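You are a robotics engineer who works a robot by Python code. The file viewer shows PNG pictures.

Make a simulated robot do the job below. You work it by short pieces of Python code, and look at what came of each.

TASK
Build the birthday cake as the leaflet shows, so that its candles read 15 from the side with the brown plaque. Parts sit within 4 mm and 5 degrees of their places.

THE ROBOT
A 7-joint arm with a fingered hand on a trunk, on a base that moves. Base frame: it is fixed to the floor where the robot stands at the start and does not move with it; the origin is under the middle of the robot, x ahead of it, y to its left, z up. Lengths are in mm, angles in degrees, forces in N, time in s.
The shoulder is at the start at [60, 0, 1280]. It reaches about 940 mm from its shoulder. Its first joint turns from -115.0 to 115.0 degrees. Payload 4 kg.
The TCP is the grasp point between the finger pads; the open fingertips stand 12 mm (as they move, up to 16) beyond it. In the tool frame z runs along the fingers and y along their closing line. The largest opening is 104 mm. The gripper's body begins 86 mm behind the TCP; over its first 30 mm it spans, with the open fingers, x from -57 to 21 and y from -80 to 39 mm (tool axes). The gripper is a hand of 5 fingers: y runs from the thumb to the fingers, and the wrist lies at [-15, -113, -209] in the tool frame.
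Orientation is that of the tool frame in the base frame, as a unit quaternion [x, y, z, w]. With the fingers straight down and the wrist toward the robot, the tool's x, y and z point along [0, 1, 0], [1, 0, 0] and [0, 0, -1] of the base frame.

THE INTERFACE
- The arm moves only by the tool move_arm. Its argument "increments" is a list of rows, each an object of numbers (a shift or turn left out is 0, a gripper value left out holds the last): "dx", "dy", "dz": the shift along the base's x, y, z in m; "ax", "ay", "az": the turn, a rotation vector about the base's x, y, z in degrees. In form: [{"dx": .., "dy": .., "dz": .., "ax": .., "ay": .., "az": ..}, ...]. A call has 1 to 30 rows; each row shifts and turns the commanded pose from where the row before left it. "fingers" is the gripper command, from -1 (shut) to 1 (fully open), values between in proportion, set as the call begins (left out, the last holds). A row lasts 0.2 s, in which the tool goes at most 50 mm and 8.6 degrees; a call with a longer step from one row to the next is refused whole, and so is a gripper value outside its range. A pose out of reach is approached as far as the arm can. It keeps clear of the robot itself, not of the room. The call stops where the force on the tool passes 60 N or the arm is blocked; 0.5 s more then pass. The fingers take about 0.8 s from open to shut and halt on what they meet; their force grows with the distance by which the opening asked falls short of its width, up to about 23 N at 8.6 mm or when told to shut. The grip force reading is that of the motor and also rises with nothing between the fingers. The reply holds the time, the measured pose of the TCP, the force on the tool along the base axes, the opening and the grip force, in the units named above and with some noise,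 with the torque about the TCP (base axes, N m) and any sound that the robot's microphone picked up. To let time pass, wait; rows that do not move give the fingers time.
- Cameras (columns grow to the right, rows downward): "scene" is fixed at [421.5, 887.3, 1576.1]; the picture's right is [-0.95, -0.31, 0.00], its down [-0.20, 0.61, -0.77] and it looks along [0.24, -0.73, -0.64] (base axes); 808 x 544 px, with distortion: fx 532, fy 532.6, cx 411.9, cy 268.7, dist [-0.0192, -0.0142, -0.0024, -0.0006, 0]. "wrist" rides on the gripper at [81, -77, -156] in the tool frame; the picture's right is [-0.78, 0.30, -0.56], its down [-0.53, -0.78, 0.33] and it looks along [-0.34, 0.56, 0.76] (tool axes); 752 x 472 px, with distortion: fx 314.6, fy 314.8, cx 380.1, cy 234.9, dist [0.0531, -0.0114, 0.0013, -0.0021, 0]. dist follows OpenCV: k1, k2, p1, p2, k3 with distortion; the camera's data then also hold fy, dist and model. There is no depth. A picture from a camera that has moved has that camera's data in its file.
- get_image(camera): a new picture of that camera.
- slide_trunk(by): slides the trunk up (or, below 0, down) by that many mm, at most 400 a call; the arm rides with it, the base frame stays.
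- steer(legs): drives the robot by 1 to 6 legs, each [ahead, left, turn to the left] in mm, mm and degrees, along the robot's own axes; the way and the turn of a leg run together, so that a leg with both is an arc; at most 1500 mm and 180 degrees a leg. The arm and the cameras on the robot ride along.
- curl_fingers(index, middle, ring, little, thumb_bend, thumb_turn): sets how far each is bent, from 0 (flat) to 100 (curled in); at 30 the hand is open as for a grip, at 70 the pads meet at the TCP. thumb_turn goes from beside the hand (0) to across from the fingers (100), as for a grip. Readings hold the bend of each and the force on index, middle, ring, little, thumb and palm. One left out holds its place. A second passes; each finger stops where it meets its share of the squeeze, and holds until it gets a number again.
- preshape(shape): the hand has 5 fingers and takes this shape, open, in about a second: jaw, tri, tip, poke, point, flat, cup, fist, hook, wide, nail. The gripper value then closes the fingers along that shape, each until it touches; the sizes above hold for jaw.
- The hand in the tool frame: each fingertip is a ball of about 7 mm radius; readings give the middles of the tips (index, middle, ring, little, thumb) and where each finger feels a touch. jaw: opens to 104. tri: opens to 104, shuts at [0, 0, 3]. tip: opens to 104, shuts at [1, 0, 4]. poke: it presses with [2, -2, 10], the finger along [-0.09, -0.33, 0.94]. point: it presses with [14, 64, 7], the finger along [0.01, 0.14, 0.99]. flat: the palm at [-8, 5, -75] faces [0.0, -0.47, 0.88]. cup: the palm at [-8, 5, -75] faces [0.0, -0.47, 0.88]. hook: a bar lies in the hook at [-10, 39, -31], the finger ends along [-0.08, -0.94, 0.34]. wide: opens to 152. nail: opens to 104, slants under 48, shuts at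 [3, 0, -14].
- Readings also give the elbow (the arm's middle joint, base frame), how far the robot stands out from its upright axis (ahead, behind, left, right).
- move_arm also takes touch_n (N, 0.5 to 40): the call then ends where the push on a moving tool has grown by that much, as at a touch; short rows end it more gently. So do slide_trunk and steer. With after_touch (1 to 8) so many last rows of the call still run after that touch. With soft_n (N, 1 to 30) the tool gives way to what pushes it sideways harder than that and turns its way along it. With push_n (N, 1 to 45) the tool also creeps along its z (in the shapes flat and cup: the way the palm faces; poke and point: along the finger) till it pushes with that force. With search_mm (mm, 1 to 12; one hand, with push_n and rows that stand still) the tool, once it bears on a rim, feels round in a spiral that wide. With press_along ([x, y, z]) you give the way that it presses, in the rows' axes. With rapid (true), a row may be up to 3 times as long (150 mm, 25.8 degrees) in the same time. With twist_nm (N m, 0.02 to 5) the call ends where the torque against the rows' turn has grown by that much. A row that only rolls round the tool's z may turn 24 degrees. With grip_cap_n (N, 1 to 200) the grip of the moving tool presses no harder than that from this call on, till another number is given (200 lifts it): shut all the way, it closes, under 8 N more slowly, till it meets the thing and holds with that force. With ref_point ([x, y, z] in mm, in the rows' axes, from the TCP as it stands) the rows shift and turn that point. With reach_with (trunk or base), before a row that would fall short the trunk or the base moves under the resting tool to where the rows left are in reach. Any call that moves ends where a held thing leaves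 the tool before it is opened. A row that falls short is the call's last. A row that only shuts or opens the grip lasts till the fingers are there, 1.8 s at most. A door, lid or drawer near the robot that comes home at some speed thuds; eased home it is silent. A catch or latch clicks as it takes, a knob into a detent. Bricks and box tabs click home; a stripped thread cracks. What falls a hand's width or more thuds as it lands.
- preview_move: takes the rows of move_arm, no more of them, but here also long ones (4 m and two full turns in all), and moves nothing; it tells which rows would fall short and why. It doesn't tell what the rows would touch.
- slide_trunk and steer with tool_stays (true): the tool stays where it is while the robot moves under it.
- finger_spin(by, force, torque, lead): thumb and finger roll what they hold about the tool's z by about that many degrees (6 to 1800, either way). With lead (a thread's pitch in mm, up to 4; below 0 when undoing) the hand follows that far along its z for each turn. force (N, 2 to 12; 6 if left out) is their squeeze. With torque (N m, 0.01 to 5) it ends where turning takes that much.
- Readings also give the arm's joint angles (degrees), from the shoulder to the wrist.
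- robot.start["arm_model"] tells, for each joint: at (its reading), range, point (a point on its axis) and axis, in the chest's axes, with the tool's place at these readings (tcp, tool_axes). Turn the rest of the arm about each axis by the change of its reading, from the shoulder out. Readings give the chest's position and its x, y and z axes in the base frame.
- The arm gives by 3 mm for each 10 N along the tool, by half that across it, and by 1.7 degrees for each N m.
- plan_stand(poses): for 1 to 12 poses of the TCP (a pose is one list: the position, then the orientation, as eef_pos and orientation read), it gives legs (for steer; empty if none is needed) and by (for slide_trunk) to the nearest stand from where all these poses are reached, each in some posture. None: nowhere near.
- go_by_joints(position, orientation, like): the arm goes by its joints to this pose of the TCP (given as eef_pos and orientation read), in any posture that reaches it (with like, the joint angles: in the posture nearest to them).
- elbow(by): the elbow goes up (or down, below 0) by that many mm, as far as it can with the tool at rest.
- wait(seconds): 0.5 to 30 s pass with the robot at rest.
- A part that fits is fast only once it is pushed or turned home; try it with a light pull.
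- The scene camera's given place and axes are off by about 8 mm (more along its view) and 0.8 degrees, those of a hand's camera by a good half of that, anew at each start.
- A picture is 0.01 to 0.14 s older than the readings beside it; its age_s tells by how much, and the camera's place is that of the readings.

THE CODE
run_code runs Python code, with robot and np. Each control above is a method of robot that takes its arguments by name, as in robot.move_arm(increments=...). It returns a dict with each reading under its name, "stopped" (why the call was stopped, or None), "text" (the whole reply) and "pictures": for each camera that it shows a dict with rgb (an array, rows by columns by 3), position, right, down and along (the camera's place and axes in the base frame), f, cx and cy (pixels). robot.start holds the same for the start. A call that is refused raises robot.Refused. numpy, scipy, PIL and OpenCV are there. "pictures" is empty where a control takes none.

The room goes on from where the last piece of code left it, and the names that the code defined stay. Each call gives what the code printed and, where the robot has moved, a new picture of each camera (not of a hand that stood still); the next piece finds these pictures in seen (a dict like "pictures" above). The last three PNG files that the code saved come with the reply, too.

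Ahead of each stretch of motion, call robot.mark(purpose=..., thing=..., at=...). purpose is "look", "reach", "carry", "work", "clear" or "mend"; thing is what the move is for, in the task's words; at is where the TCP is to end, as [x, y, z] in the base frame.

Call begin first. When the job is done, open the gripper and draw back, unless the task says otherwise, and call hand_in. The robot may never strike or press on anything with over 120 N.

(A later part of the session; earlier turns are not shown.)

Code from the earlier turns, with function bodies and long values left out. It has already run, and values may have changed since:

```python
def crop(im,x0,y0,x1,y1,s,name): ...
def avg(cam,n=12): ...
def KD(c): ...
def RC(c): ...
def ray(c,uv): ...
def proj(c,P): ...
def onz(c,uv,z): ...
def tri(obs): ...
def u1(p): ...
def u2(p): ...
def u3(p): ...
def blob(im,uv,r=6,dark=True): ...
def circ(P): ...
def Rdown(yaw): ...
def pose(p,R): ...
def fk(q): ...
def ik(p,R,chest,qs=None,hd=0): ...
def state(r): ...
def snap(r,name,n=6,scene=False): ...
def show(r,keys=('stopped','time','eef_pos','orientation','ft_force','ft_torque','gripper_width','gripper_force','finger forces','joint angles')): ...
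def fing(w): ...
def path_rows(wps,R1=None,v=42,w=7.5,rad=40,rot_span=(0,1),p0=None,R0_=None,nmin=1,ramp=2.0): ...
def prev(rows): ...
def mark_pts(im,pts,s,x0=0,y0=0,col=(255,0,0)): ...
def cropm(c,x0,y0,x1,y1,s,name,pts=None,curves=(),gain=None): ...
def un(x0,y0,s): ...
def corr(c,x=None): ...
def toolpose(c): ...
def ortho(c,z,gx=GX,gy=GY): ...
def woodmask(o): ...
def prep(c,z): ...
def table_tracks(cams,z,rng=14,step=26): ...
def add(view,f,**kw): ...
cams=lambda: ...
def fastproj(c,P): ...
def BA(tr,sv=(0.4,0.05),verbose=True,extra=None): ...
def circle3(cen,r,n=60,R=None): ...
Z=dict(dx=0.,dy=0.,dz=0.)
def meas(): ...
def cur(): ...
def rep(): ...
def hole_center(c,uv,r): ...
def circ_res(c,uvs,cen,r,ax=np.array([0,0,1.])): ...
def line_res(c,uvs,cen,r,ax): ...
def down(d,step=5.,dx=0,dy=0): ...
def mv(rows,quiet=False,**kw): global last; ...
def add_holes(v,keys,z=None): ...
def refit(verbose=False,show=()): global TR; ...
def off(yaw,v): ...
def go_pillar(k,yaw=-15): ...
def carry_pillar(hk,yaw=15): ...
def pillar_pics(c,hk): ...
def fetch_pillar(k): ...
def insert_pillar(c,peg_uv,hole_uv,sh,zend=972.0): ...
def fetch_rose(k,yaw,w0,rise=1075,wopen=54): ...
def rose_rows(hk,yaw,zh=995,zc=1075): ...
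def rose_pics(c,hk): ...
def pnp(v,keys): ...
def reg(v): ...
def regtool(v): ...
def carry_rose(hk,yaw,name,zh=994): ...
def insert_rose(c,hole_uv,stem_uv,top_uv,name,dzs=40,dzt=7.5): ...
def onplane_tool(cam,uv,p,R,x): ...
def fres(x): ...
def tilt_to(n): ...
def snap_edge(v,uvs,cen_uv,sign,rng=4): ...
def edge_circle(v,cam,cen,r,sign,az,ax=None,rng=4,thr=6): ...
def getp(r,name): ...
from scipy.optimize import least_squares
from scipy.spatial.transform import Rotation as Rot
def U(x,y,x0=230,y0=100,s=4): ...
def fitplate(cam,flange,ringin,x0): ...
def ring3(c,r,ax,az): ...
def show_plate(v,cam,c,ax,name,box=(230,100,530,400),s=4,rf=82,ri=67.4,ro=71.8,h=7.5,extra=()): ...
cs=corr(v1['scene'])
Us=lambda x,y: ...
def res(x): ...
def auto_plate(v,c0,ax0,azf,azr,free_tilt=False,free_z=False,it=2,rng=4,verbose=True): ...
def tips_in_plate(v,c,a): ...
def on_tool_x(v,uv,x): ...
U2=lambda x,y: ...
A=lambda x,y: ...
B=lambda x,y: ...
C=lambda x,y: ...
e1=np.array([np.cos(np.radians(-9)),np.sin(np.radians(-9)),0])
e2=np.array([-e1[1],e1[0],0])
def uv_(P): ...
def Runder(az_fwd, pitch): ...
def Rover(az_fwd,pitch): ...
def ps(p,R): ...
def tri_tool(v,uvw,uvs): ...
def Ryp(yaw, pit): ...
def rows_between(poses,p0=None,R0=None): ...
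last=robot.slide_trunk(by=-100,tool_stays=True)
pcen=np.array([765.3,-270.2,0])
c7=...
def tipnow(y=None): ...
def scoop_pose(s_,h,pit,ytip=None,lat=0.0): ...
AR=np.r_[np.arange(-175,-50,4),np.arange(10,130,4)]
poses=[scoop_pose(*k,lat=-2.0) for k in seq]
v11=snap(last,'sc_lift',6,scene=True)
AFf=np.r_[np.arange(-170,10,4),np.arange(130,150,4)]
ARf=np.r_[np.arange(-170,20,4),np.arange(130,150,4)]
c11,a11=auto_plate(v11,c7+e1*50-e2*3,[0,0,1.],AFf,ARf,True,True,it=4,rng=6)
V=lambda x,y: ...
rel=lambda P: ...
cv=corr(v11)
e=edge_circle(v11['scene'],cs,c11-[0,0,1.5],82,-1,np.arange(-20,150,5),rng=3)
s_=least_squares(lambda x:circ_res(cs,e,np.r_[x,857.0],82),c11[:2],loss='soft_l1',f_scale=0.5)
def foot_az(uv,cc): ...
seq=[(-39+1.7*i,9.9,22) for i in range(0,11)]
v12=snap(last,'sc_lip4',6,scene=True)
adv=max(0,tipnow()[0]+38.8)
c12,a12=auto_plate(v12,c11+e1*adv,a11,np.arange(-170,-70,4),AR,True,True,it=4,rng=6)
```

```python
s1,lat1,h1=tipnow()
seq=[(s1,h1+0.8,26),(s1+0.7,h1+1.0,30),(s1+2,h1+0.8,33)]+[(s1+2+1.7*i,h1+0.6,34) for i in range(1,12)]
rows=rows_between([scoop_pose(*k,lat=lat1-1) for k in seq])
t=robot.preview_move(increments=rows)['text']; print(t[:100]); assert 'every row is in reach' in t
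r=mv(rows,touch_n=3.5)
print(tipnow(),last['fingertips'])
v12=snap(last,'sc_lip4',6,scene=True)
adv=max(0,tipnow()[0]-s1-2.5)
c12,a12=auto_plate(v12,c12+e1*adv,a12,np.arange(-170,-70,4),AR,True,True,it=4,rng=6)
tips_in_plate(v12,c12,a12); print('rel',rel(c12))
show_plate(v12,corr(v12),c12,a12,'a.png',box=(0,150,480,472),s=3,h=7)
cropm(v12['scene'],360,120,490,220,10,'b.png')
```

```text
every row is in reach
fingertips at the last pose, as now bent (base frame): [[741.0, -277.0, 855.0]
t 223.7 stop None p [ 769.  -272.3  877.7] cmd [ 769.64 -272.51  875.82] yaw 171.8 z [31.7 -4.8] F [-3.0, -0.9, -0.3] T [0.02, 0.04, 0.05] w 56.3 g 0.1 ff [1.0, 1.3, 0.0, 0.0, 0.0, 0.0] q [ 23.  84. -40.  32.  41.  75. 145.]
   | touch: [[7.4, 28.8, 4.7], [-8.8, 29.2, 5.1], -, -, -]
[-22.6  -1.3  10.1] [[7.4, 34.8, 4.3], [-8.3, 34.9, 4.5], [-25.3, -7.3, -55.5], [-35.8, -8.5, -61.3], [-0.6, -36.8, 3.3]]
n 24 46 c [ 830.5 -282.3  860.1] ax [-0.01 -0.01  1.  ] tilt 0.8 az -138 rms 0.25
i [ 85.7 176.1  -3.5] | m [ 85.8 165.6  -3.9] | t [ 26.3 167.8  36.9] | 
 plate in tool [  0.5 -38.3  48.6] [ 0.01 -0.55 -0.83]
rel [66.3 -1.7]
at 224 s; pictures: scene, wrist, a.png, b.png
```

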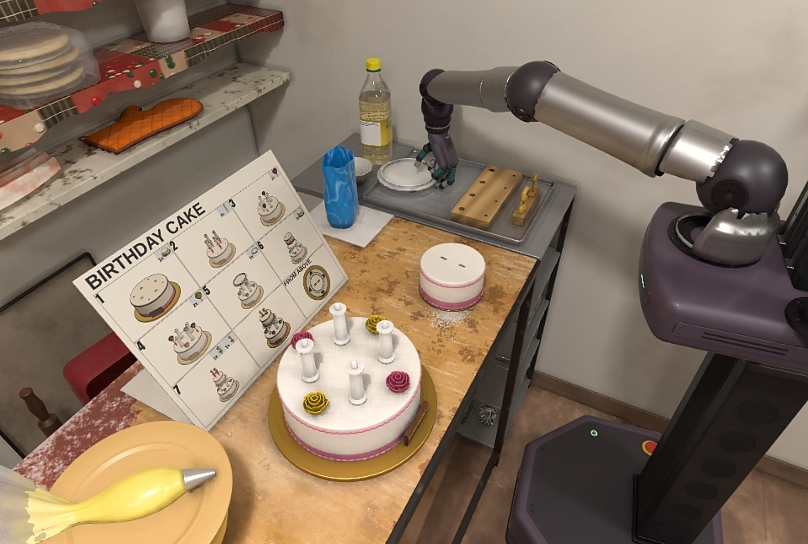

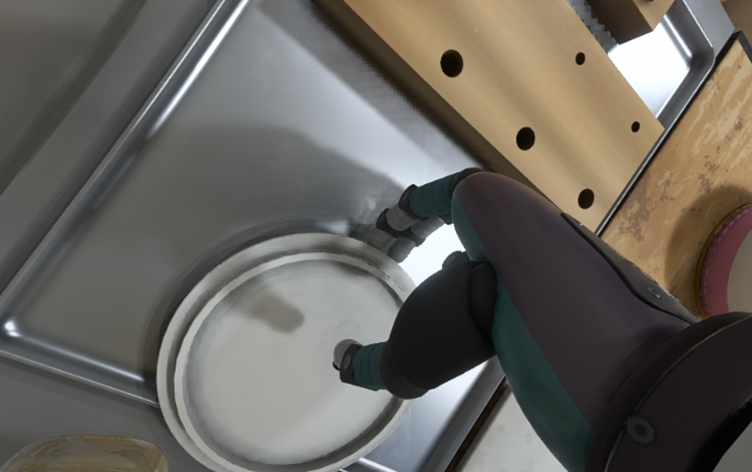

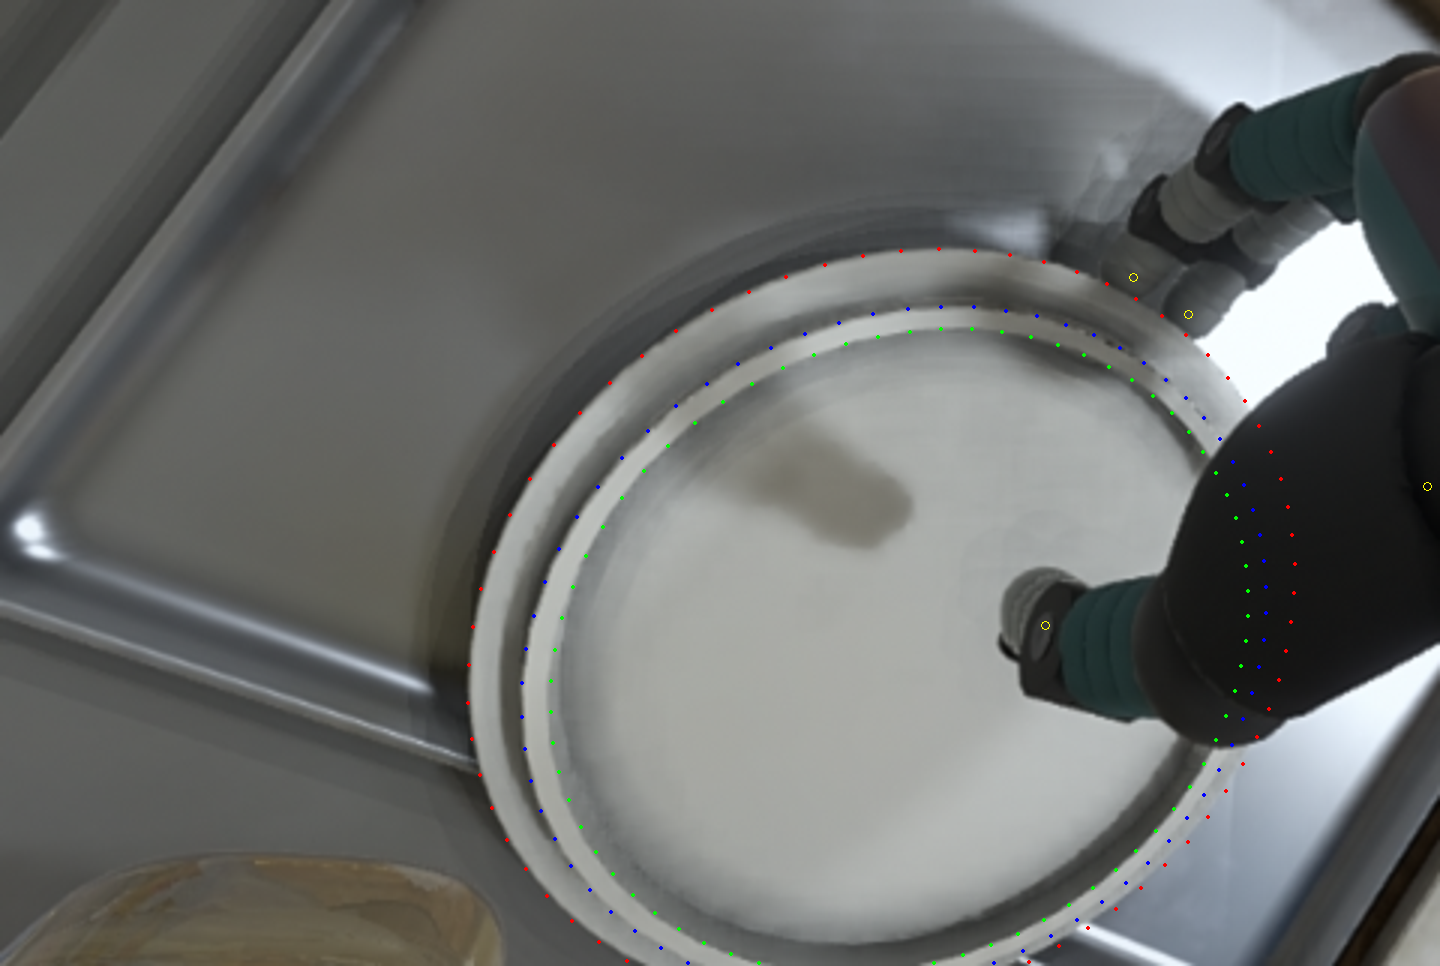

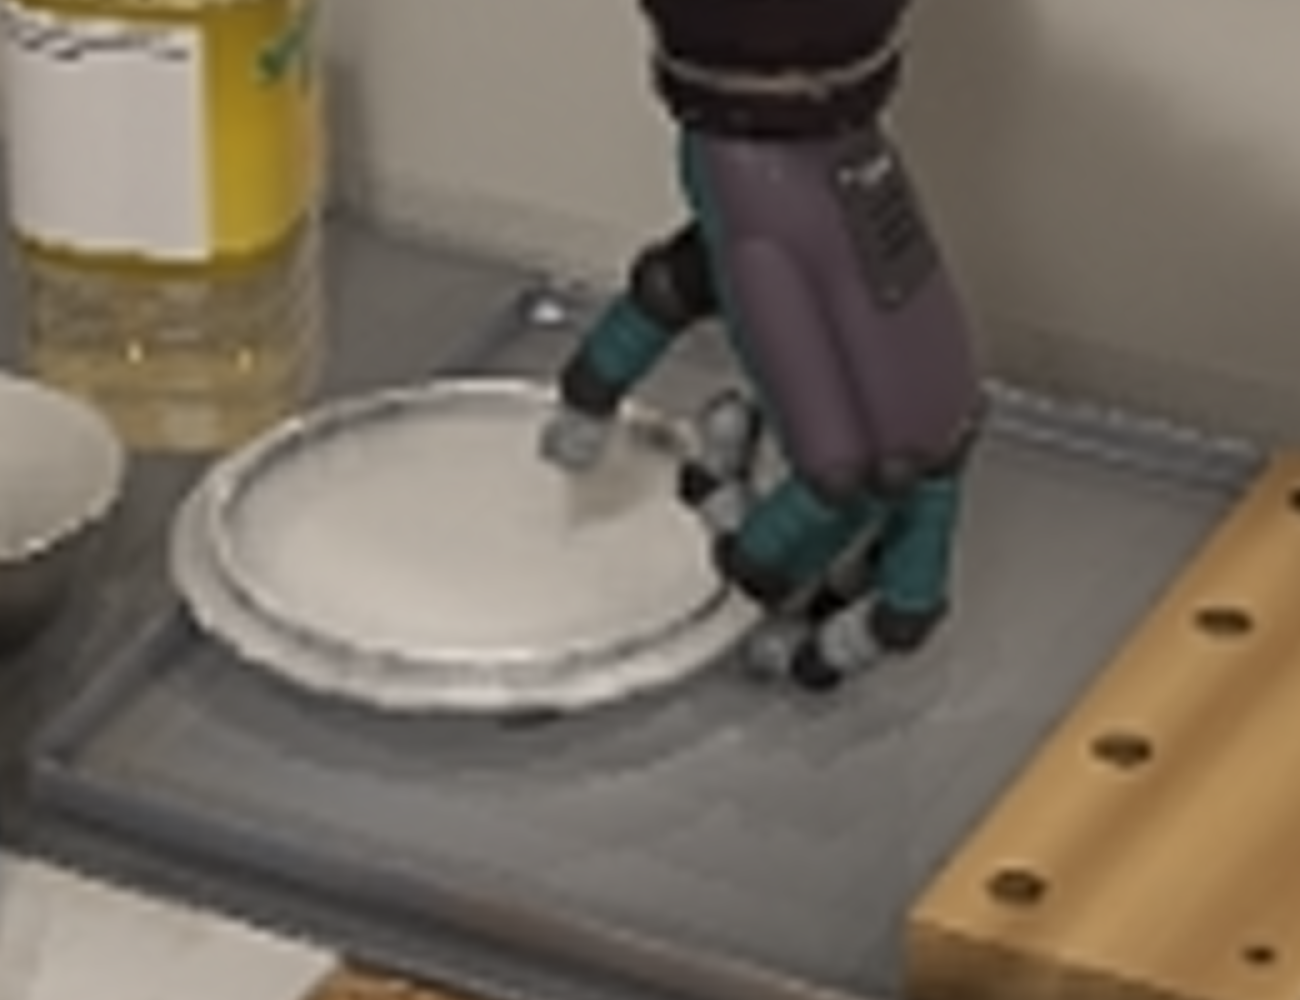

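```python
s1,lat1,h1=tipnow()
seq=[(0.3,1.5,36),(0.8,4,40),(1.6,7.5,45),(2.6,11,51),(3.8,14.5,57),(5.2,18,63),(6.6,20.5,68),(8,22,72)]
poses=[scoop_pose(s1+a,h1+b,c,lat=lat1) for a,b,c in seq]
rows=rows_between(poses)
t=robot.preview_move(increments=rows)['text']; print(t[:100]); assert 'every row is in reach' in t
robot.mark(purpose='reach', thing='separator plate', at=[float(x) for x in poses[-1][0]])
r=mv(rows,touch_n=6)
print(tipnow(),last['fingertips'])
v13=snap(last,'sc_lift2',6,scene=True)
cropm(v13,0,100,520,472,3,'a.png')
cropm(v13['scene'],360,120,490,220,10,'b.png')
```

```text
every row is in reach
fingertips at the last pose, as now bent (base frame): [[750.0, -277.0, 876.0]
t 226.2 stop None p [ 757.8 -269.3  910.1] cmd [ 758.02 -270.67  909.78] yaw 172.2 z [53.9 -8.4] F [0.0, -0.4, -0.1] T [0.01, 0.0, 0.02] w 56.3 g 0.0 ff [0.1, 0.3, 0.0, 0.1, 0.1, 0.0] q [ 33.  62. -11.  78.  76.  25.  86.]
[-14.6  -1.3  32.1] [[7.4, 34.8, 4.3], [-8.3, 34.9, 4.5], [-25.3, -7.3, -55.5], [-35.8, -8.5, -61.3], [-0.6, -36.8, 3.3]]
at 226 s; pictures: scene, wrist, a.png, b.png
```

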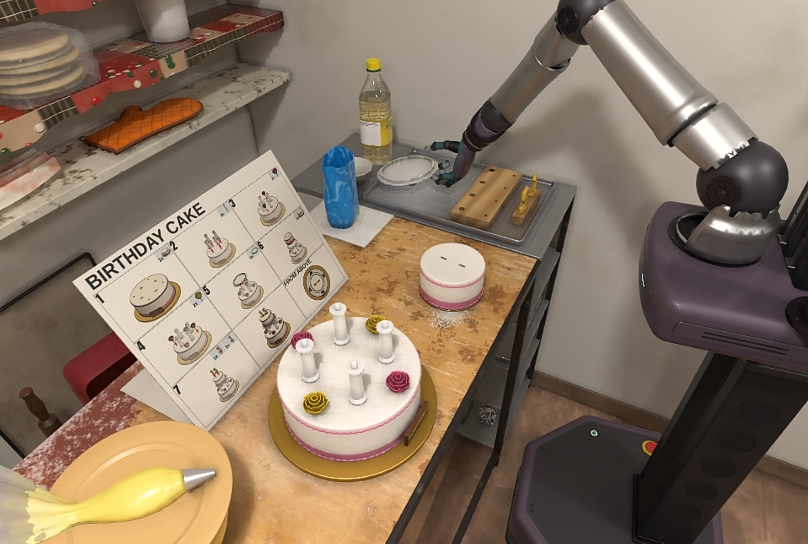

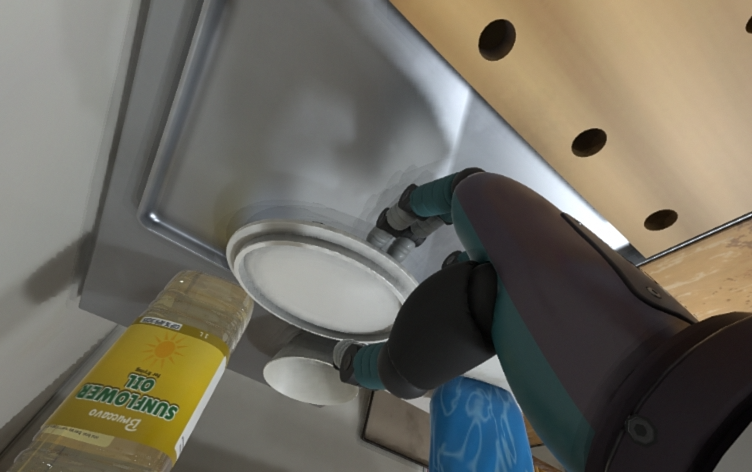

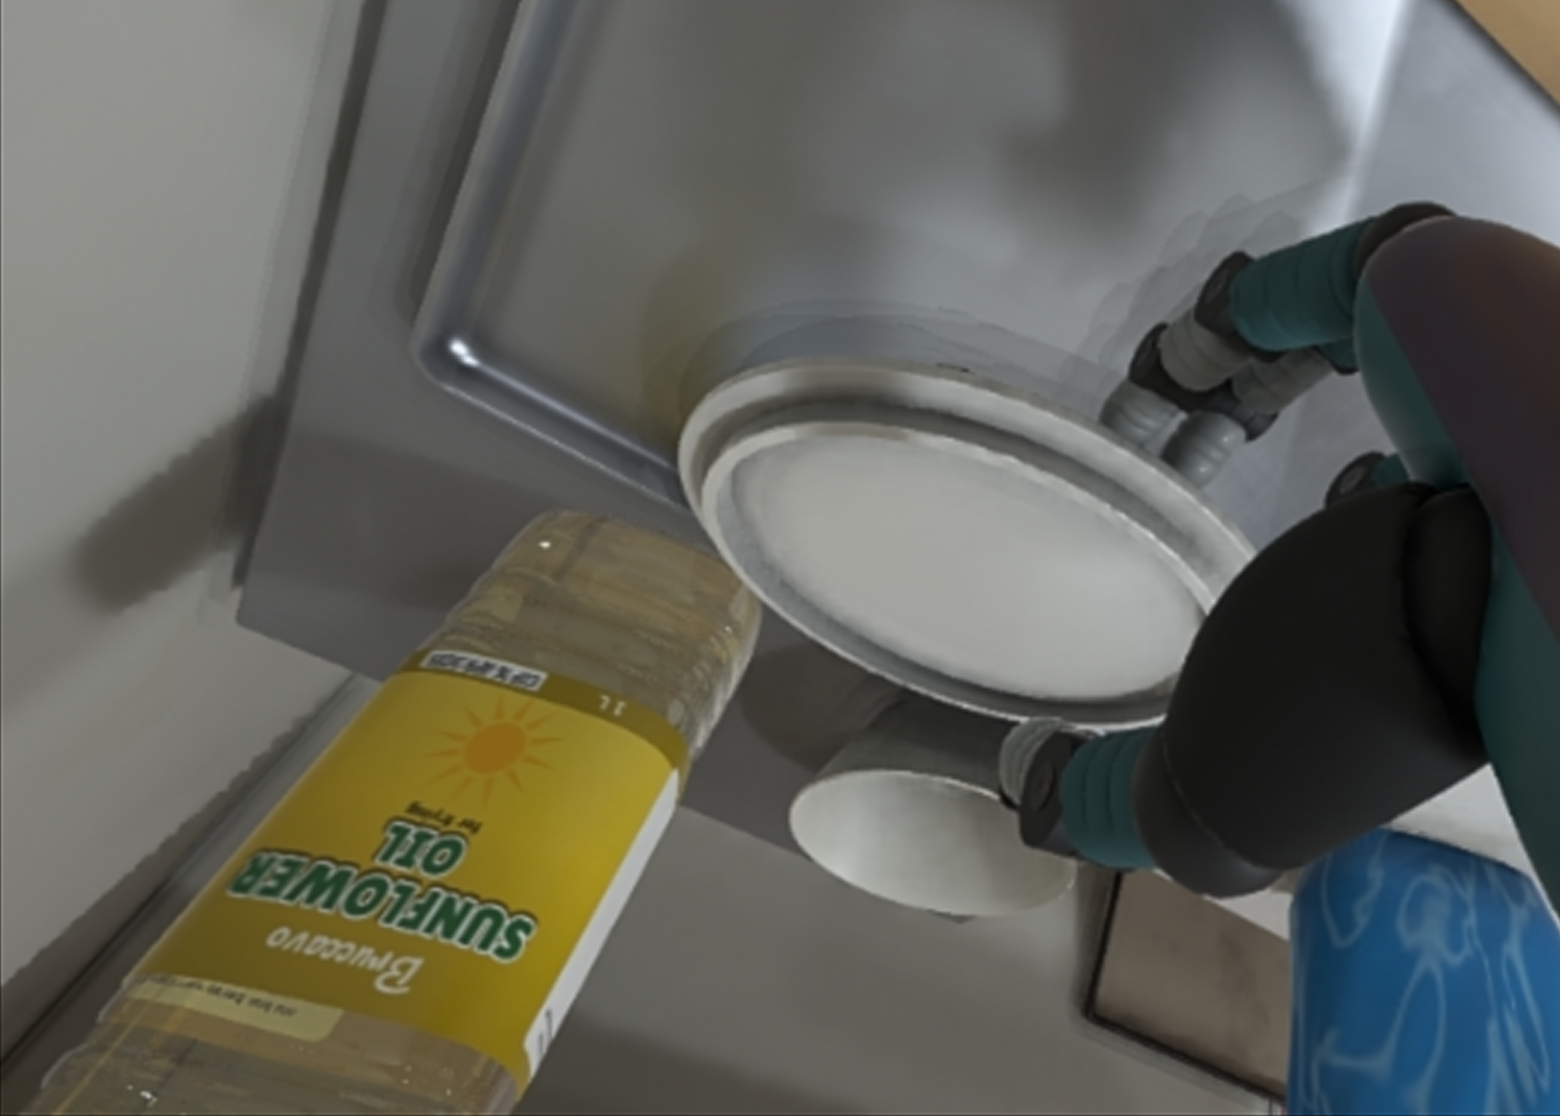

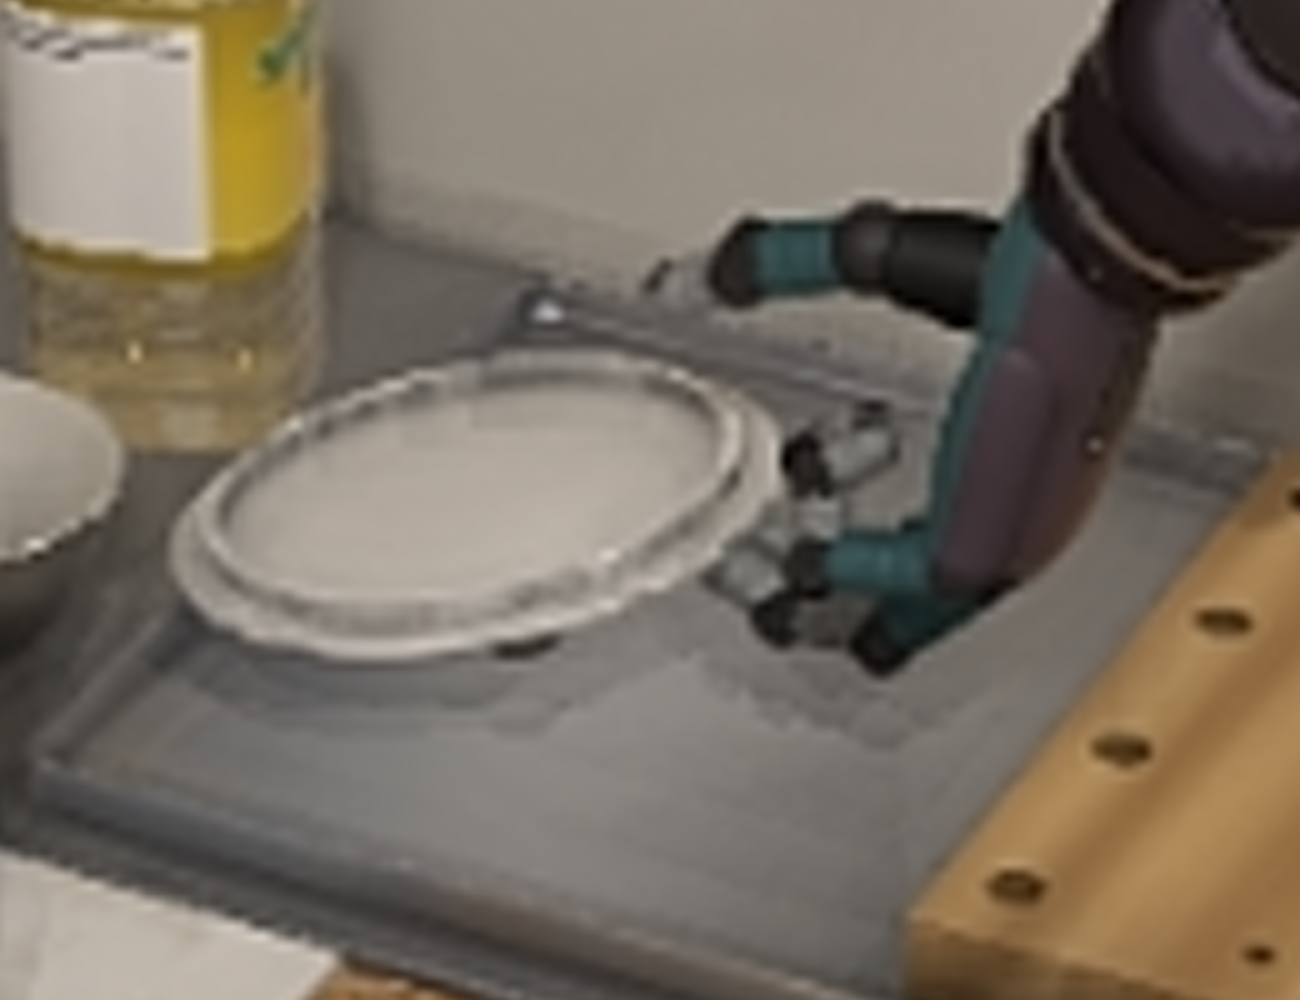

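```python
ax0=np.sin(np.radians(11))*e1+np.array([0,0,np.cos(np.radians(11))])
c13,a13=auto_plate(v13,c12+[2,0,11],ax0,np.r_[np.arange(-190,-40,4)],np.r_[np.arange(-190,20,4)],True,True,it=5,rng=6)
tips_in_plate(v13,c13,a13); print('rel',rel(c13))
show_plate(v13,corr(v13),c13,a13,'a.png',box=(200,170,480,380),s=5,h=7)
def scene_on_tool_x(v,uv,x):
    p,R=toolpose(v)
    if not hasattr(R,'apply'): R=Rot.from_matrix(R)
    o=R.inv().apply(np.array(cs['position'])-p); d=R.inv().apply(np.array(ray(cs,uv)).ravel())
    t=(x-o[0])/d[0]; return np.round(o+t*d,1)
W=lambda x,y:U(x,y,360,120,10)
for nm,uv,x in (('little PIP',(805,572),-42),('little DIP',(815,462),-39),('little tip',(872,432),-36),('ring DIP',(800,452),-27),('mid tip',(740,572),-9),('mid DIP',(775,622),-9),('mid PIP',(880,645),-10),('th tip',(678,282),0),('th IP',(742,262),0),('th MCP',(875,245),0)):
    print(nm,scene_on_tool_x(v13,W(*uv),x))
cropm(v13['scene'],425,135,475,195,20,'b.png',gain=(10,180))
```

```text
n 34 43 c [ 836.2 -282.1  869. ] ax [ 0.18 -0.02  0.98] tilt 10.6 az -7 rms 0.74
i [ 83.7 175.7  -5.9] | m [ 83.8 165.   -6.1] | t [ 75.8 170.1  65.3] | 
 plate in tool [ 1.  18.8 86.4] [ 0.   -0.99 -0.12]
rel [71.9 -0.6]
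little PIP [-42.   22.8 -37. ]
little DIP [-39.   -4.9 -46. ]
little tip [-36.  -10.5 -61.8]
ring DIP [-27.   -2.2 -35.4]
mid tip [-9.  38.1  1.9]
mid DIP [-9.  52.5 -4.2]
mid PIP [-10.   59.6 -33.3]
th tip [  0.  -37.5   2.5]
th IP [  0.  -41.4 -17. ]
th MCP [  0.  -43.  -54.7]
at 226 s; pictures: a.png, b.png
```

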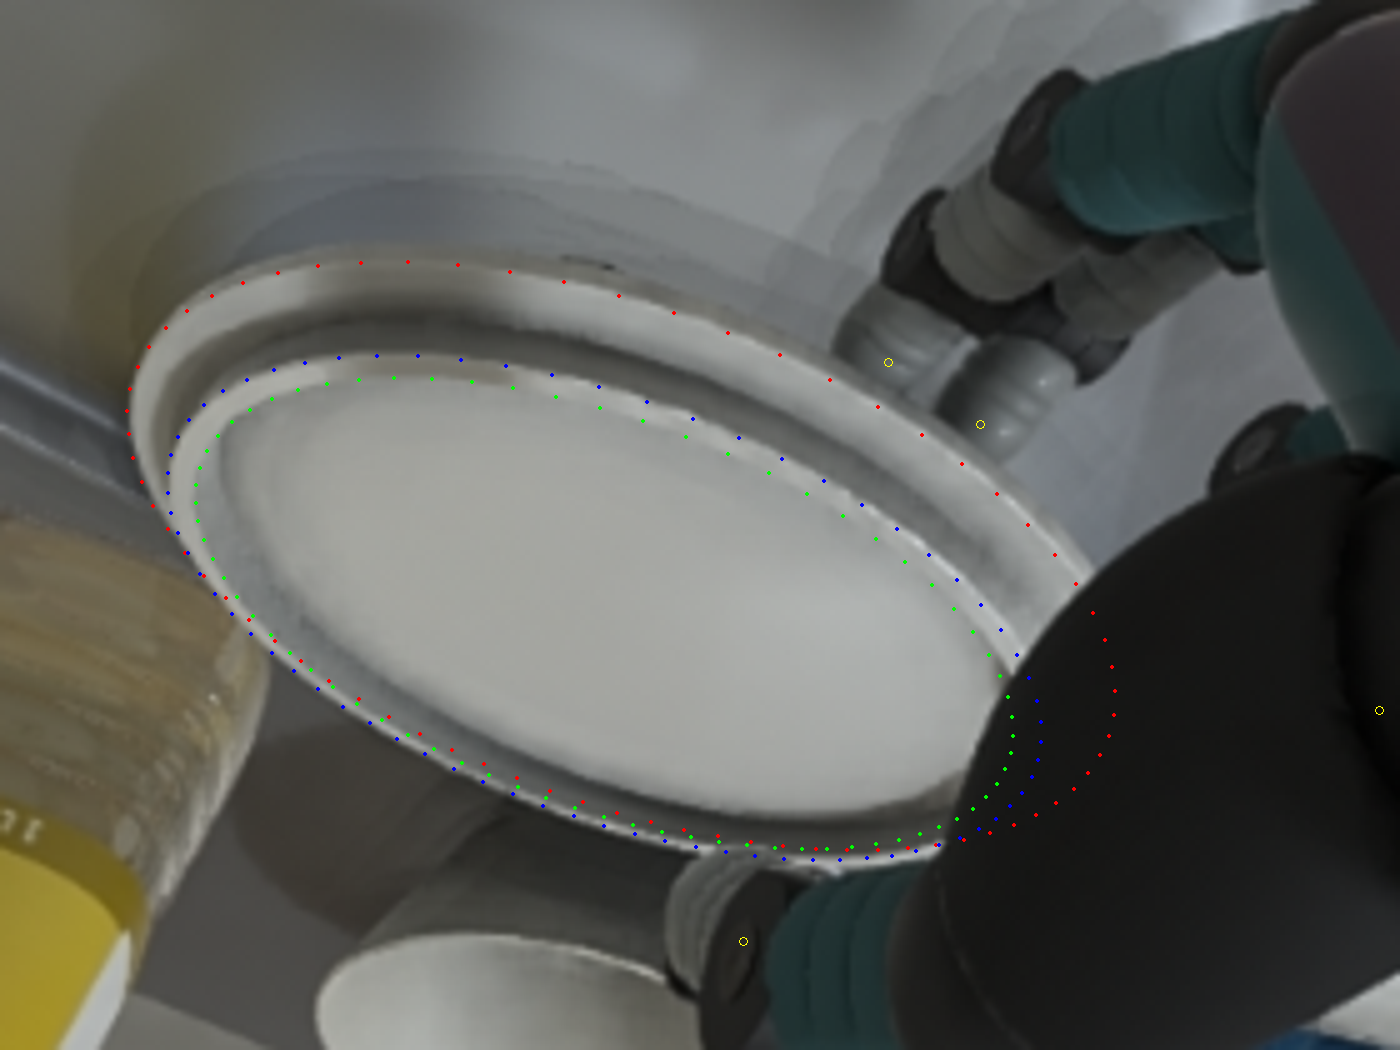

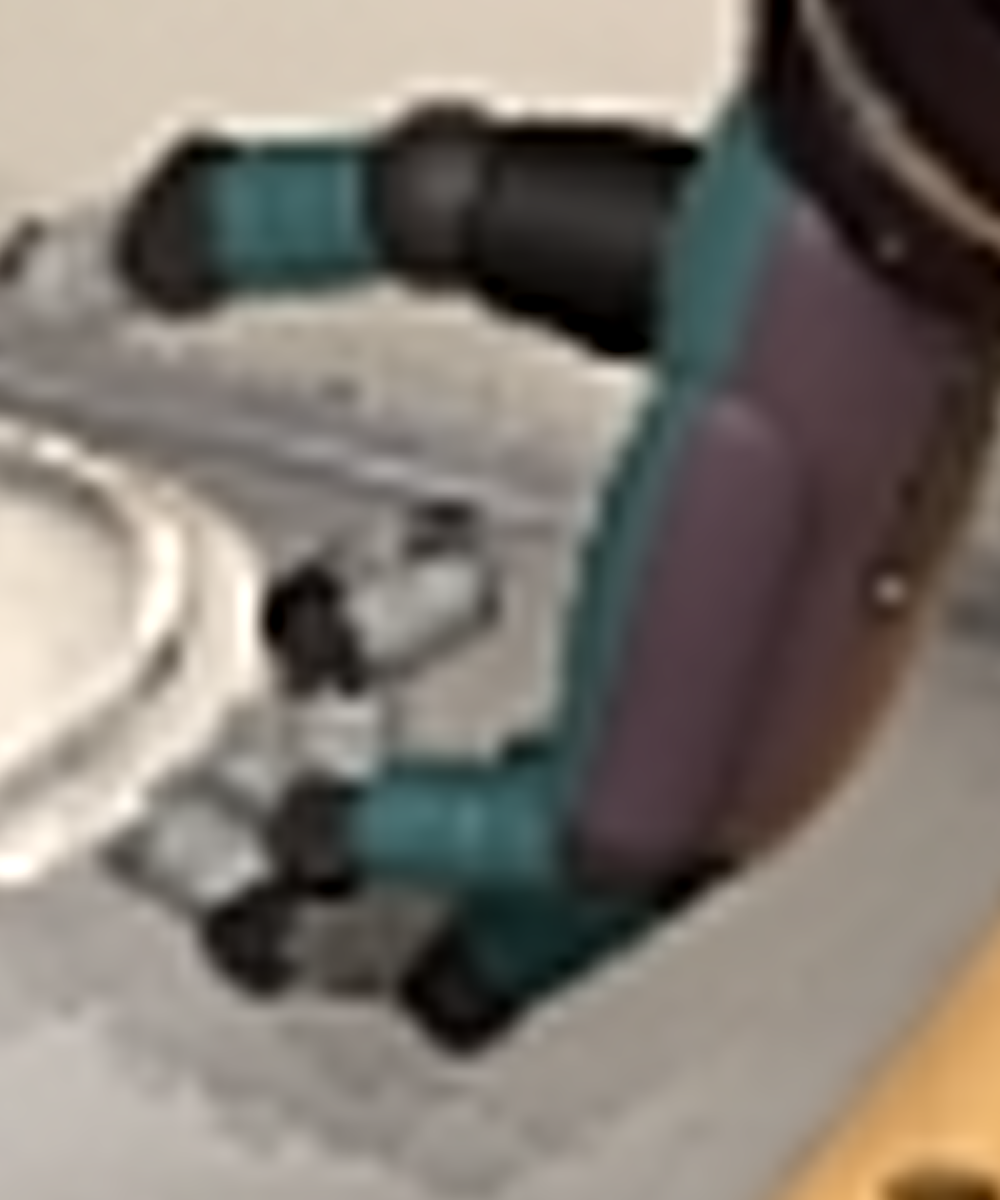

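```python
s1,lat1,h1=tipnow()
seq=[(2,0),(6,0),(10,-0.5),(14,-1),(18,-1.5),(21.5,-2),(24,-2.3),(25.5,-2.5)]
poses=[scoop_pose(s1+a,h1+b,72,lat=lat1) for a,b in seq]
robot.mark(purpose='reach', thing='separator plate', at=[float(x) for x in poses[-1][0]])
r=mv(rows_between(poses),touch_n=2.5)
print(tipnow(),last['fingertips'])
v14=snap(last,'sc_under',6,scene=True)
cropm(v14,200,150,500,400,5,'a.png')
cropm(v14['scene'],360,120,490,220,10,'b.png')
```

```text
t 228.3 stop None p [ 784.6 -273.6  907.9] cmd [ 783.21 -274.66  907.28] yaw 172.1 z [53.9 -8.4] F [-1.0, -0.5, -0.5] T [-0.01, 0.02, 0.0] w 56.8 g 0.1 ff [0.3, 0.2, 0.0, 0.0, 0.0, 0.0] q [ 31.  65. -13.  72.  73.  27.  93.]
   | touch: [[7.2, 29.6, 4.0], -, -, -, -]
[10.9 -1.3 29.6] [[7.9, 36.0, 5.0], [-8.9, 36.0, 4.4], [-25.3, -7.3, -55.5], [-35.8, -8.5, -61.3], [-0.6, -36.8, 3.3]]
at 228 s; pictures: scene, wrist, a.png, b.png
```

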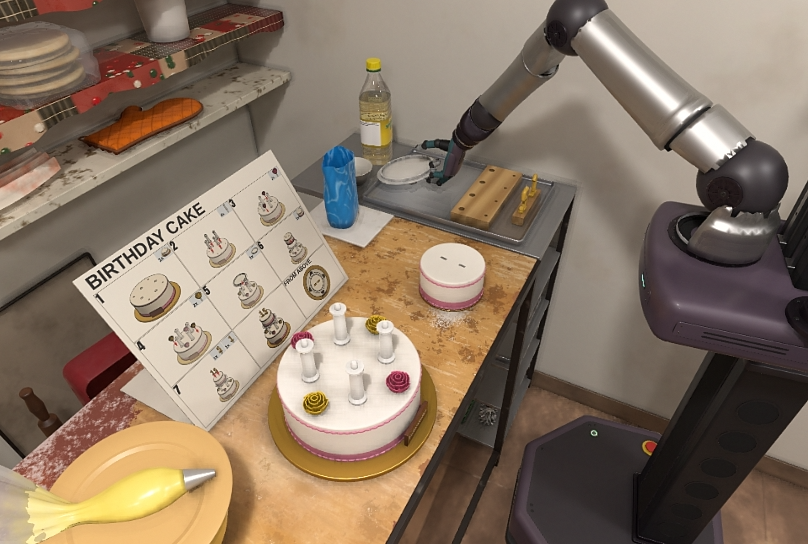

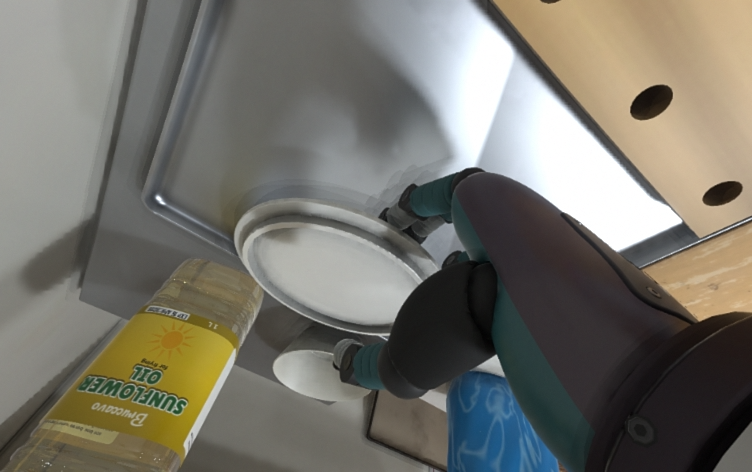

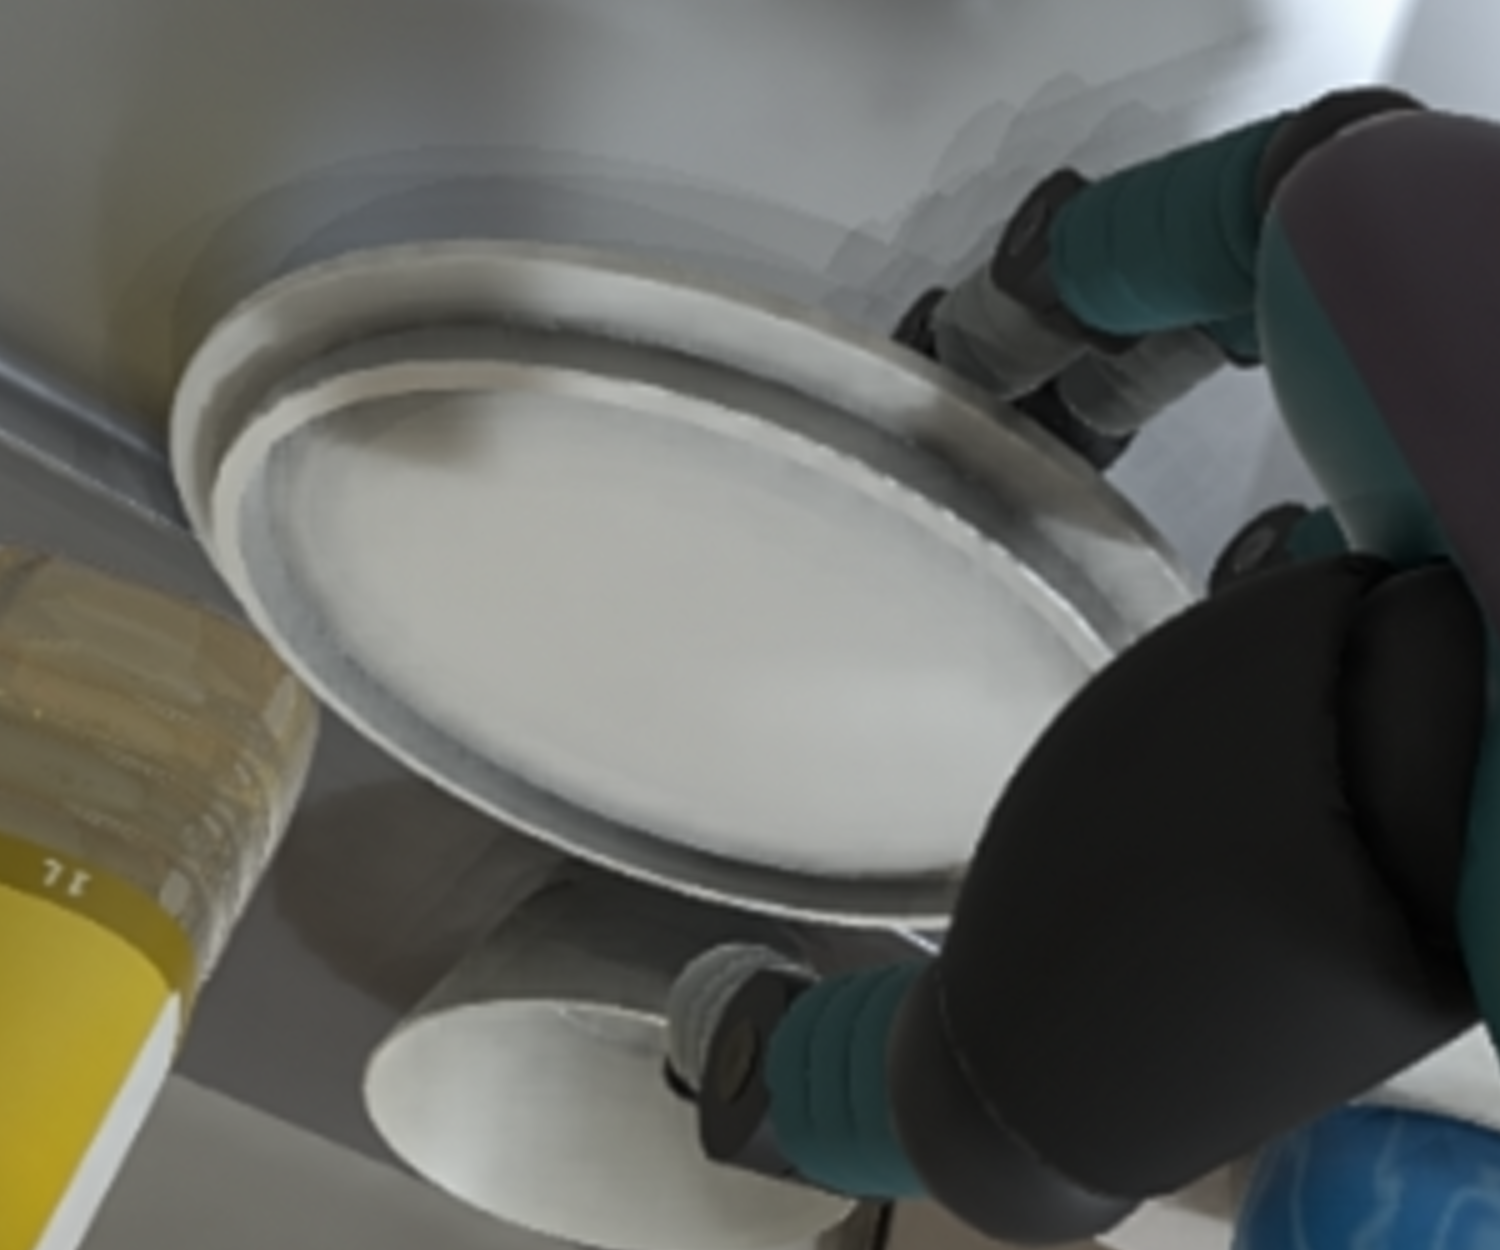

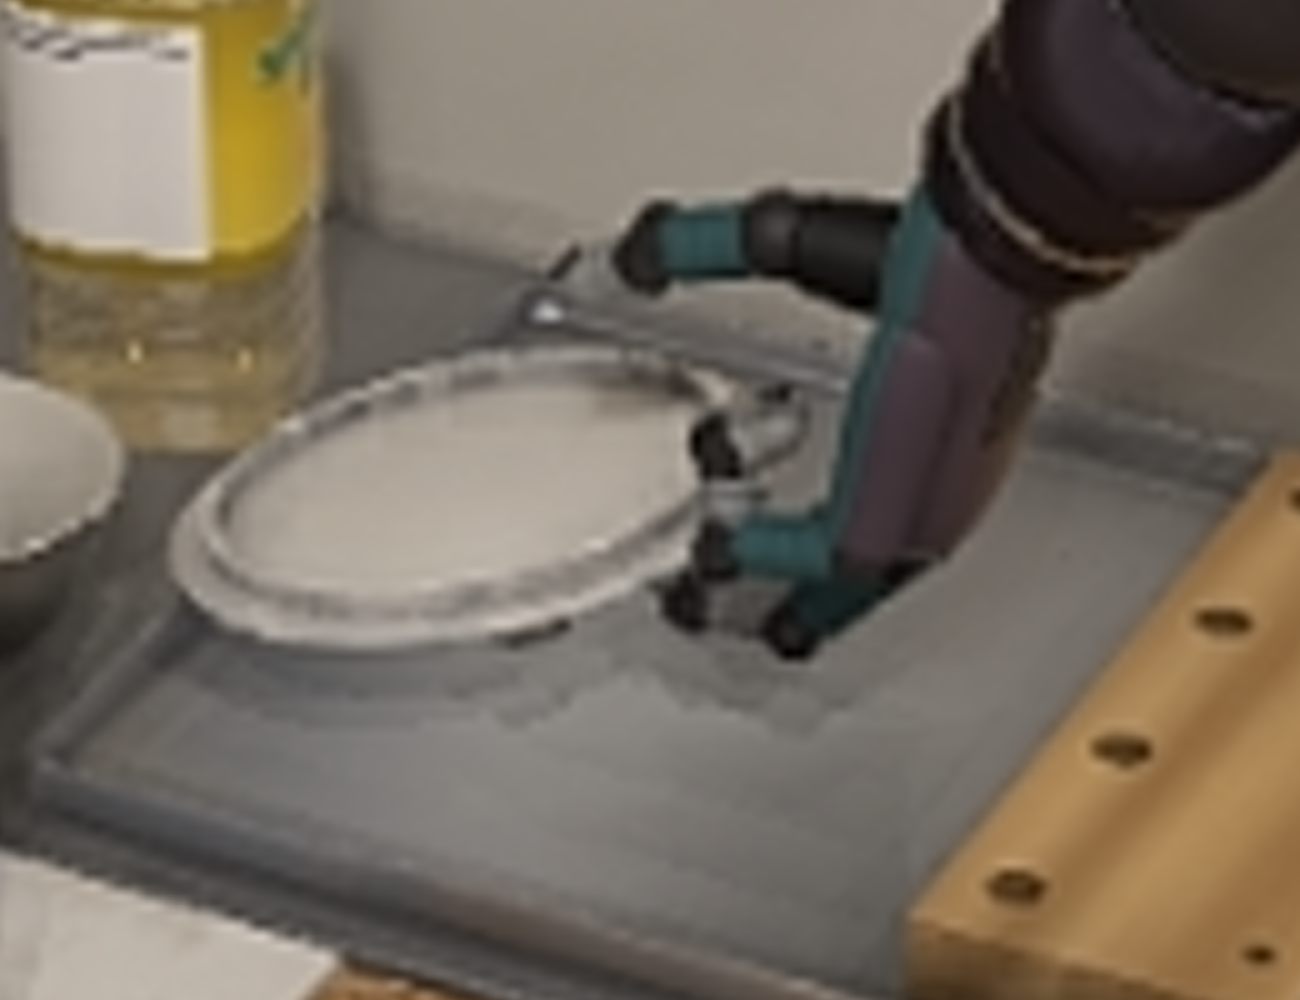

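```python
r=mv([Z,Z],fingers=fing(26),grip_cap_n=20)
print(last['fingertips'],last['bend'])
v15=snap(last,'sc_narrow',4,scene=True)
cropm(v15,200,150,500,400,5,'a.png')
cropm(v15['scene'],360,120,490,220,10,'b.png')
```

```text
t 230.0 stop None p [ 784.6 -273.6  907.9] cmd [ 783.21 -274.66  907.28] yaw 172.0 z [53.9 -8.5] F [-0.3, 0.1, -0.3] T [0.01, -0.01, 0.0] w 26.7 g 0.1 ff [0.0, 0.3, 0.1, 0.0, 0.0, 0.1] q [ 31.  65. -13.  72.  73.  27.  93.]
   | mean force: [-0.23, -0.14, -0.42]
   | touch: [-, [-9.3, 13.9, 4.0], -, -, -]
[[8.3, 20.0, 3.6], [-9.4, 19.2, 3.8], [-25.3, -7.3, -56.2], [-36.2, -8.2, -62.0], [-0.1, -19.8, 2.8]] [60.0, 60.0, 95.0, 96.0, 60.0, 100.0]
at 230 s; pictures: scene, wrist, a.png, b.png
```

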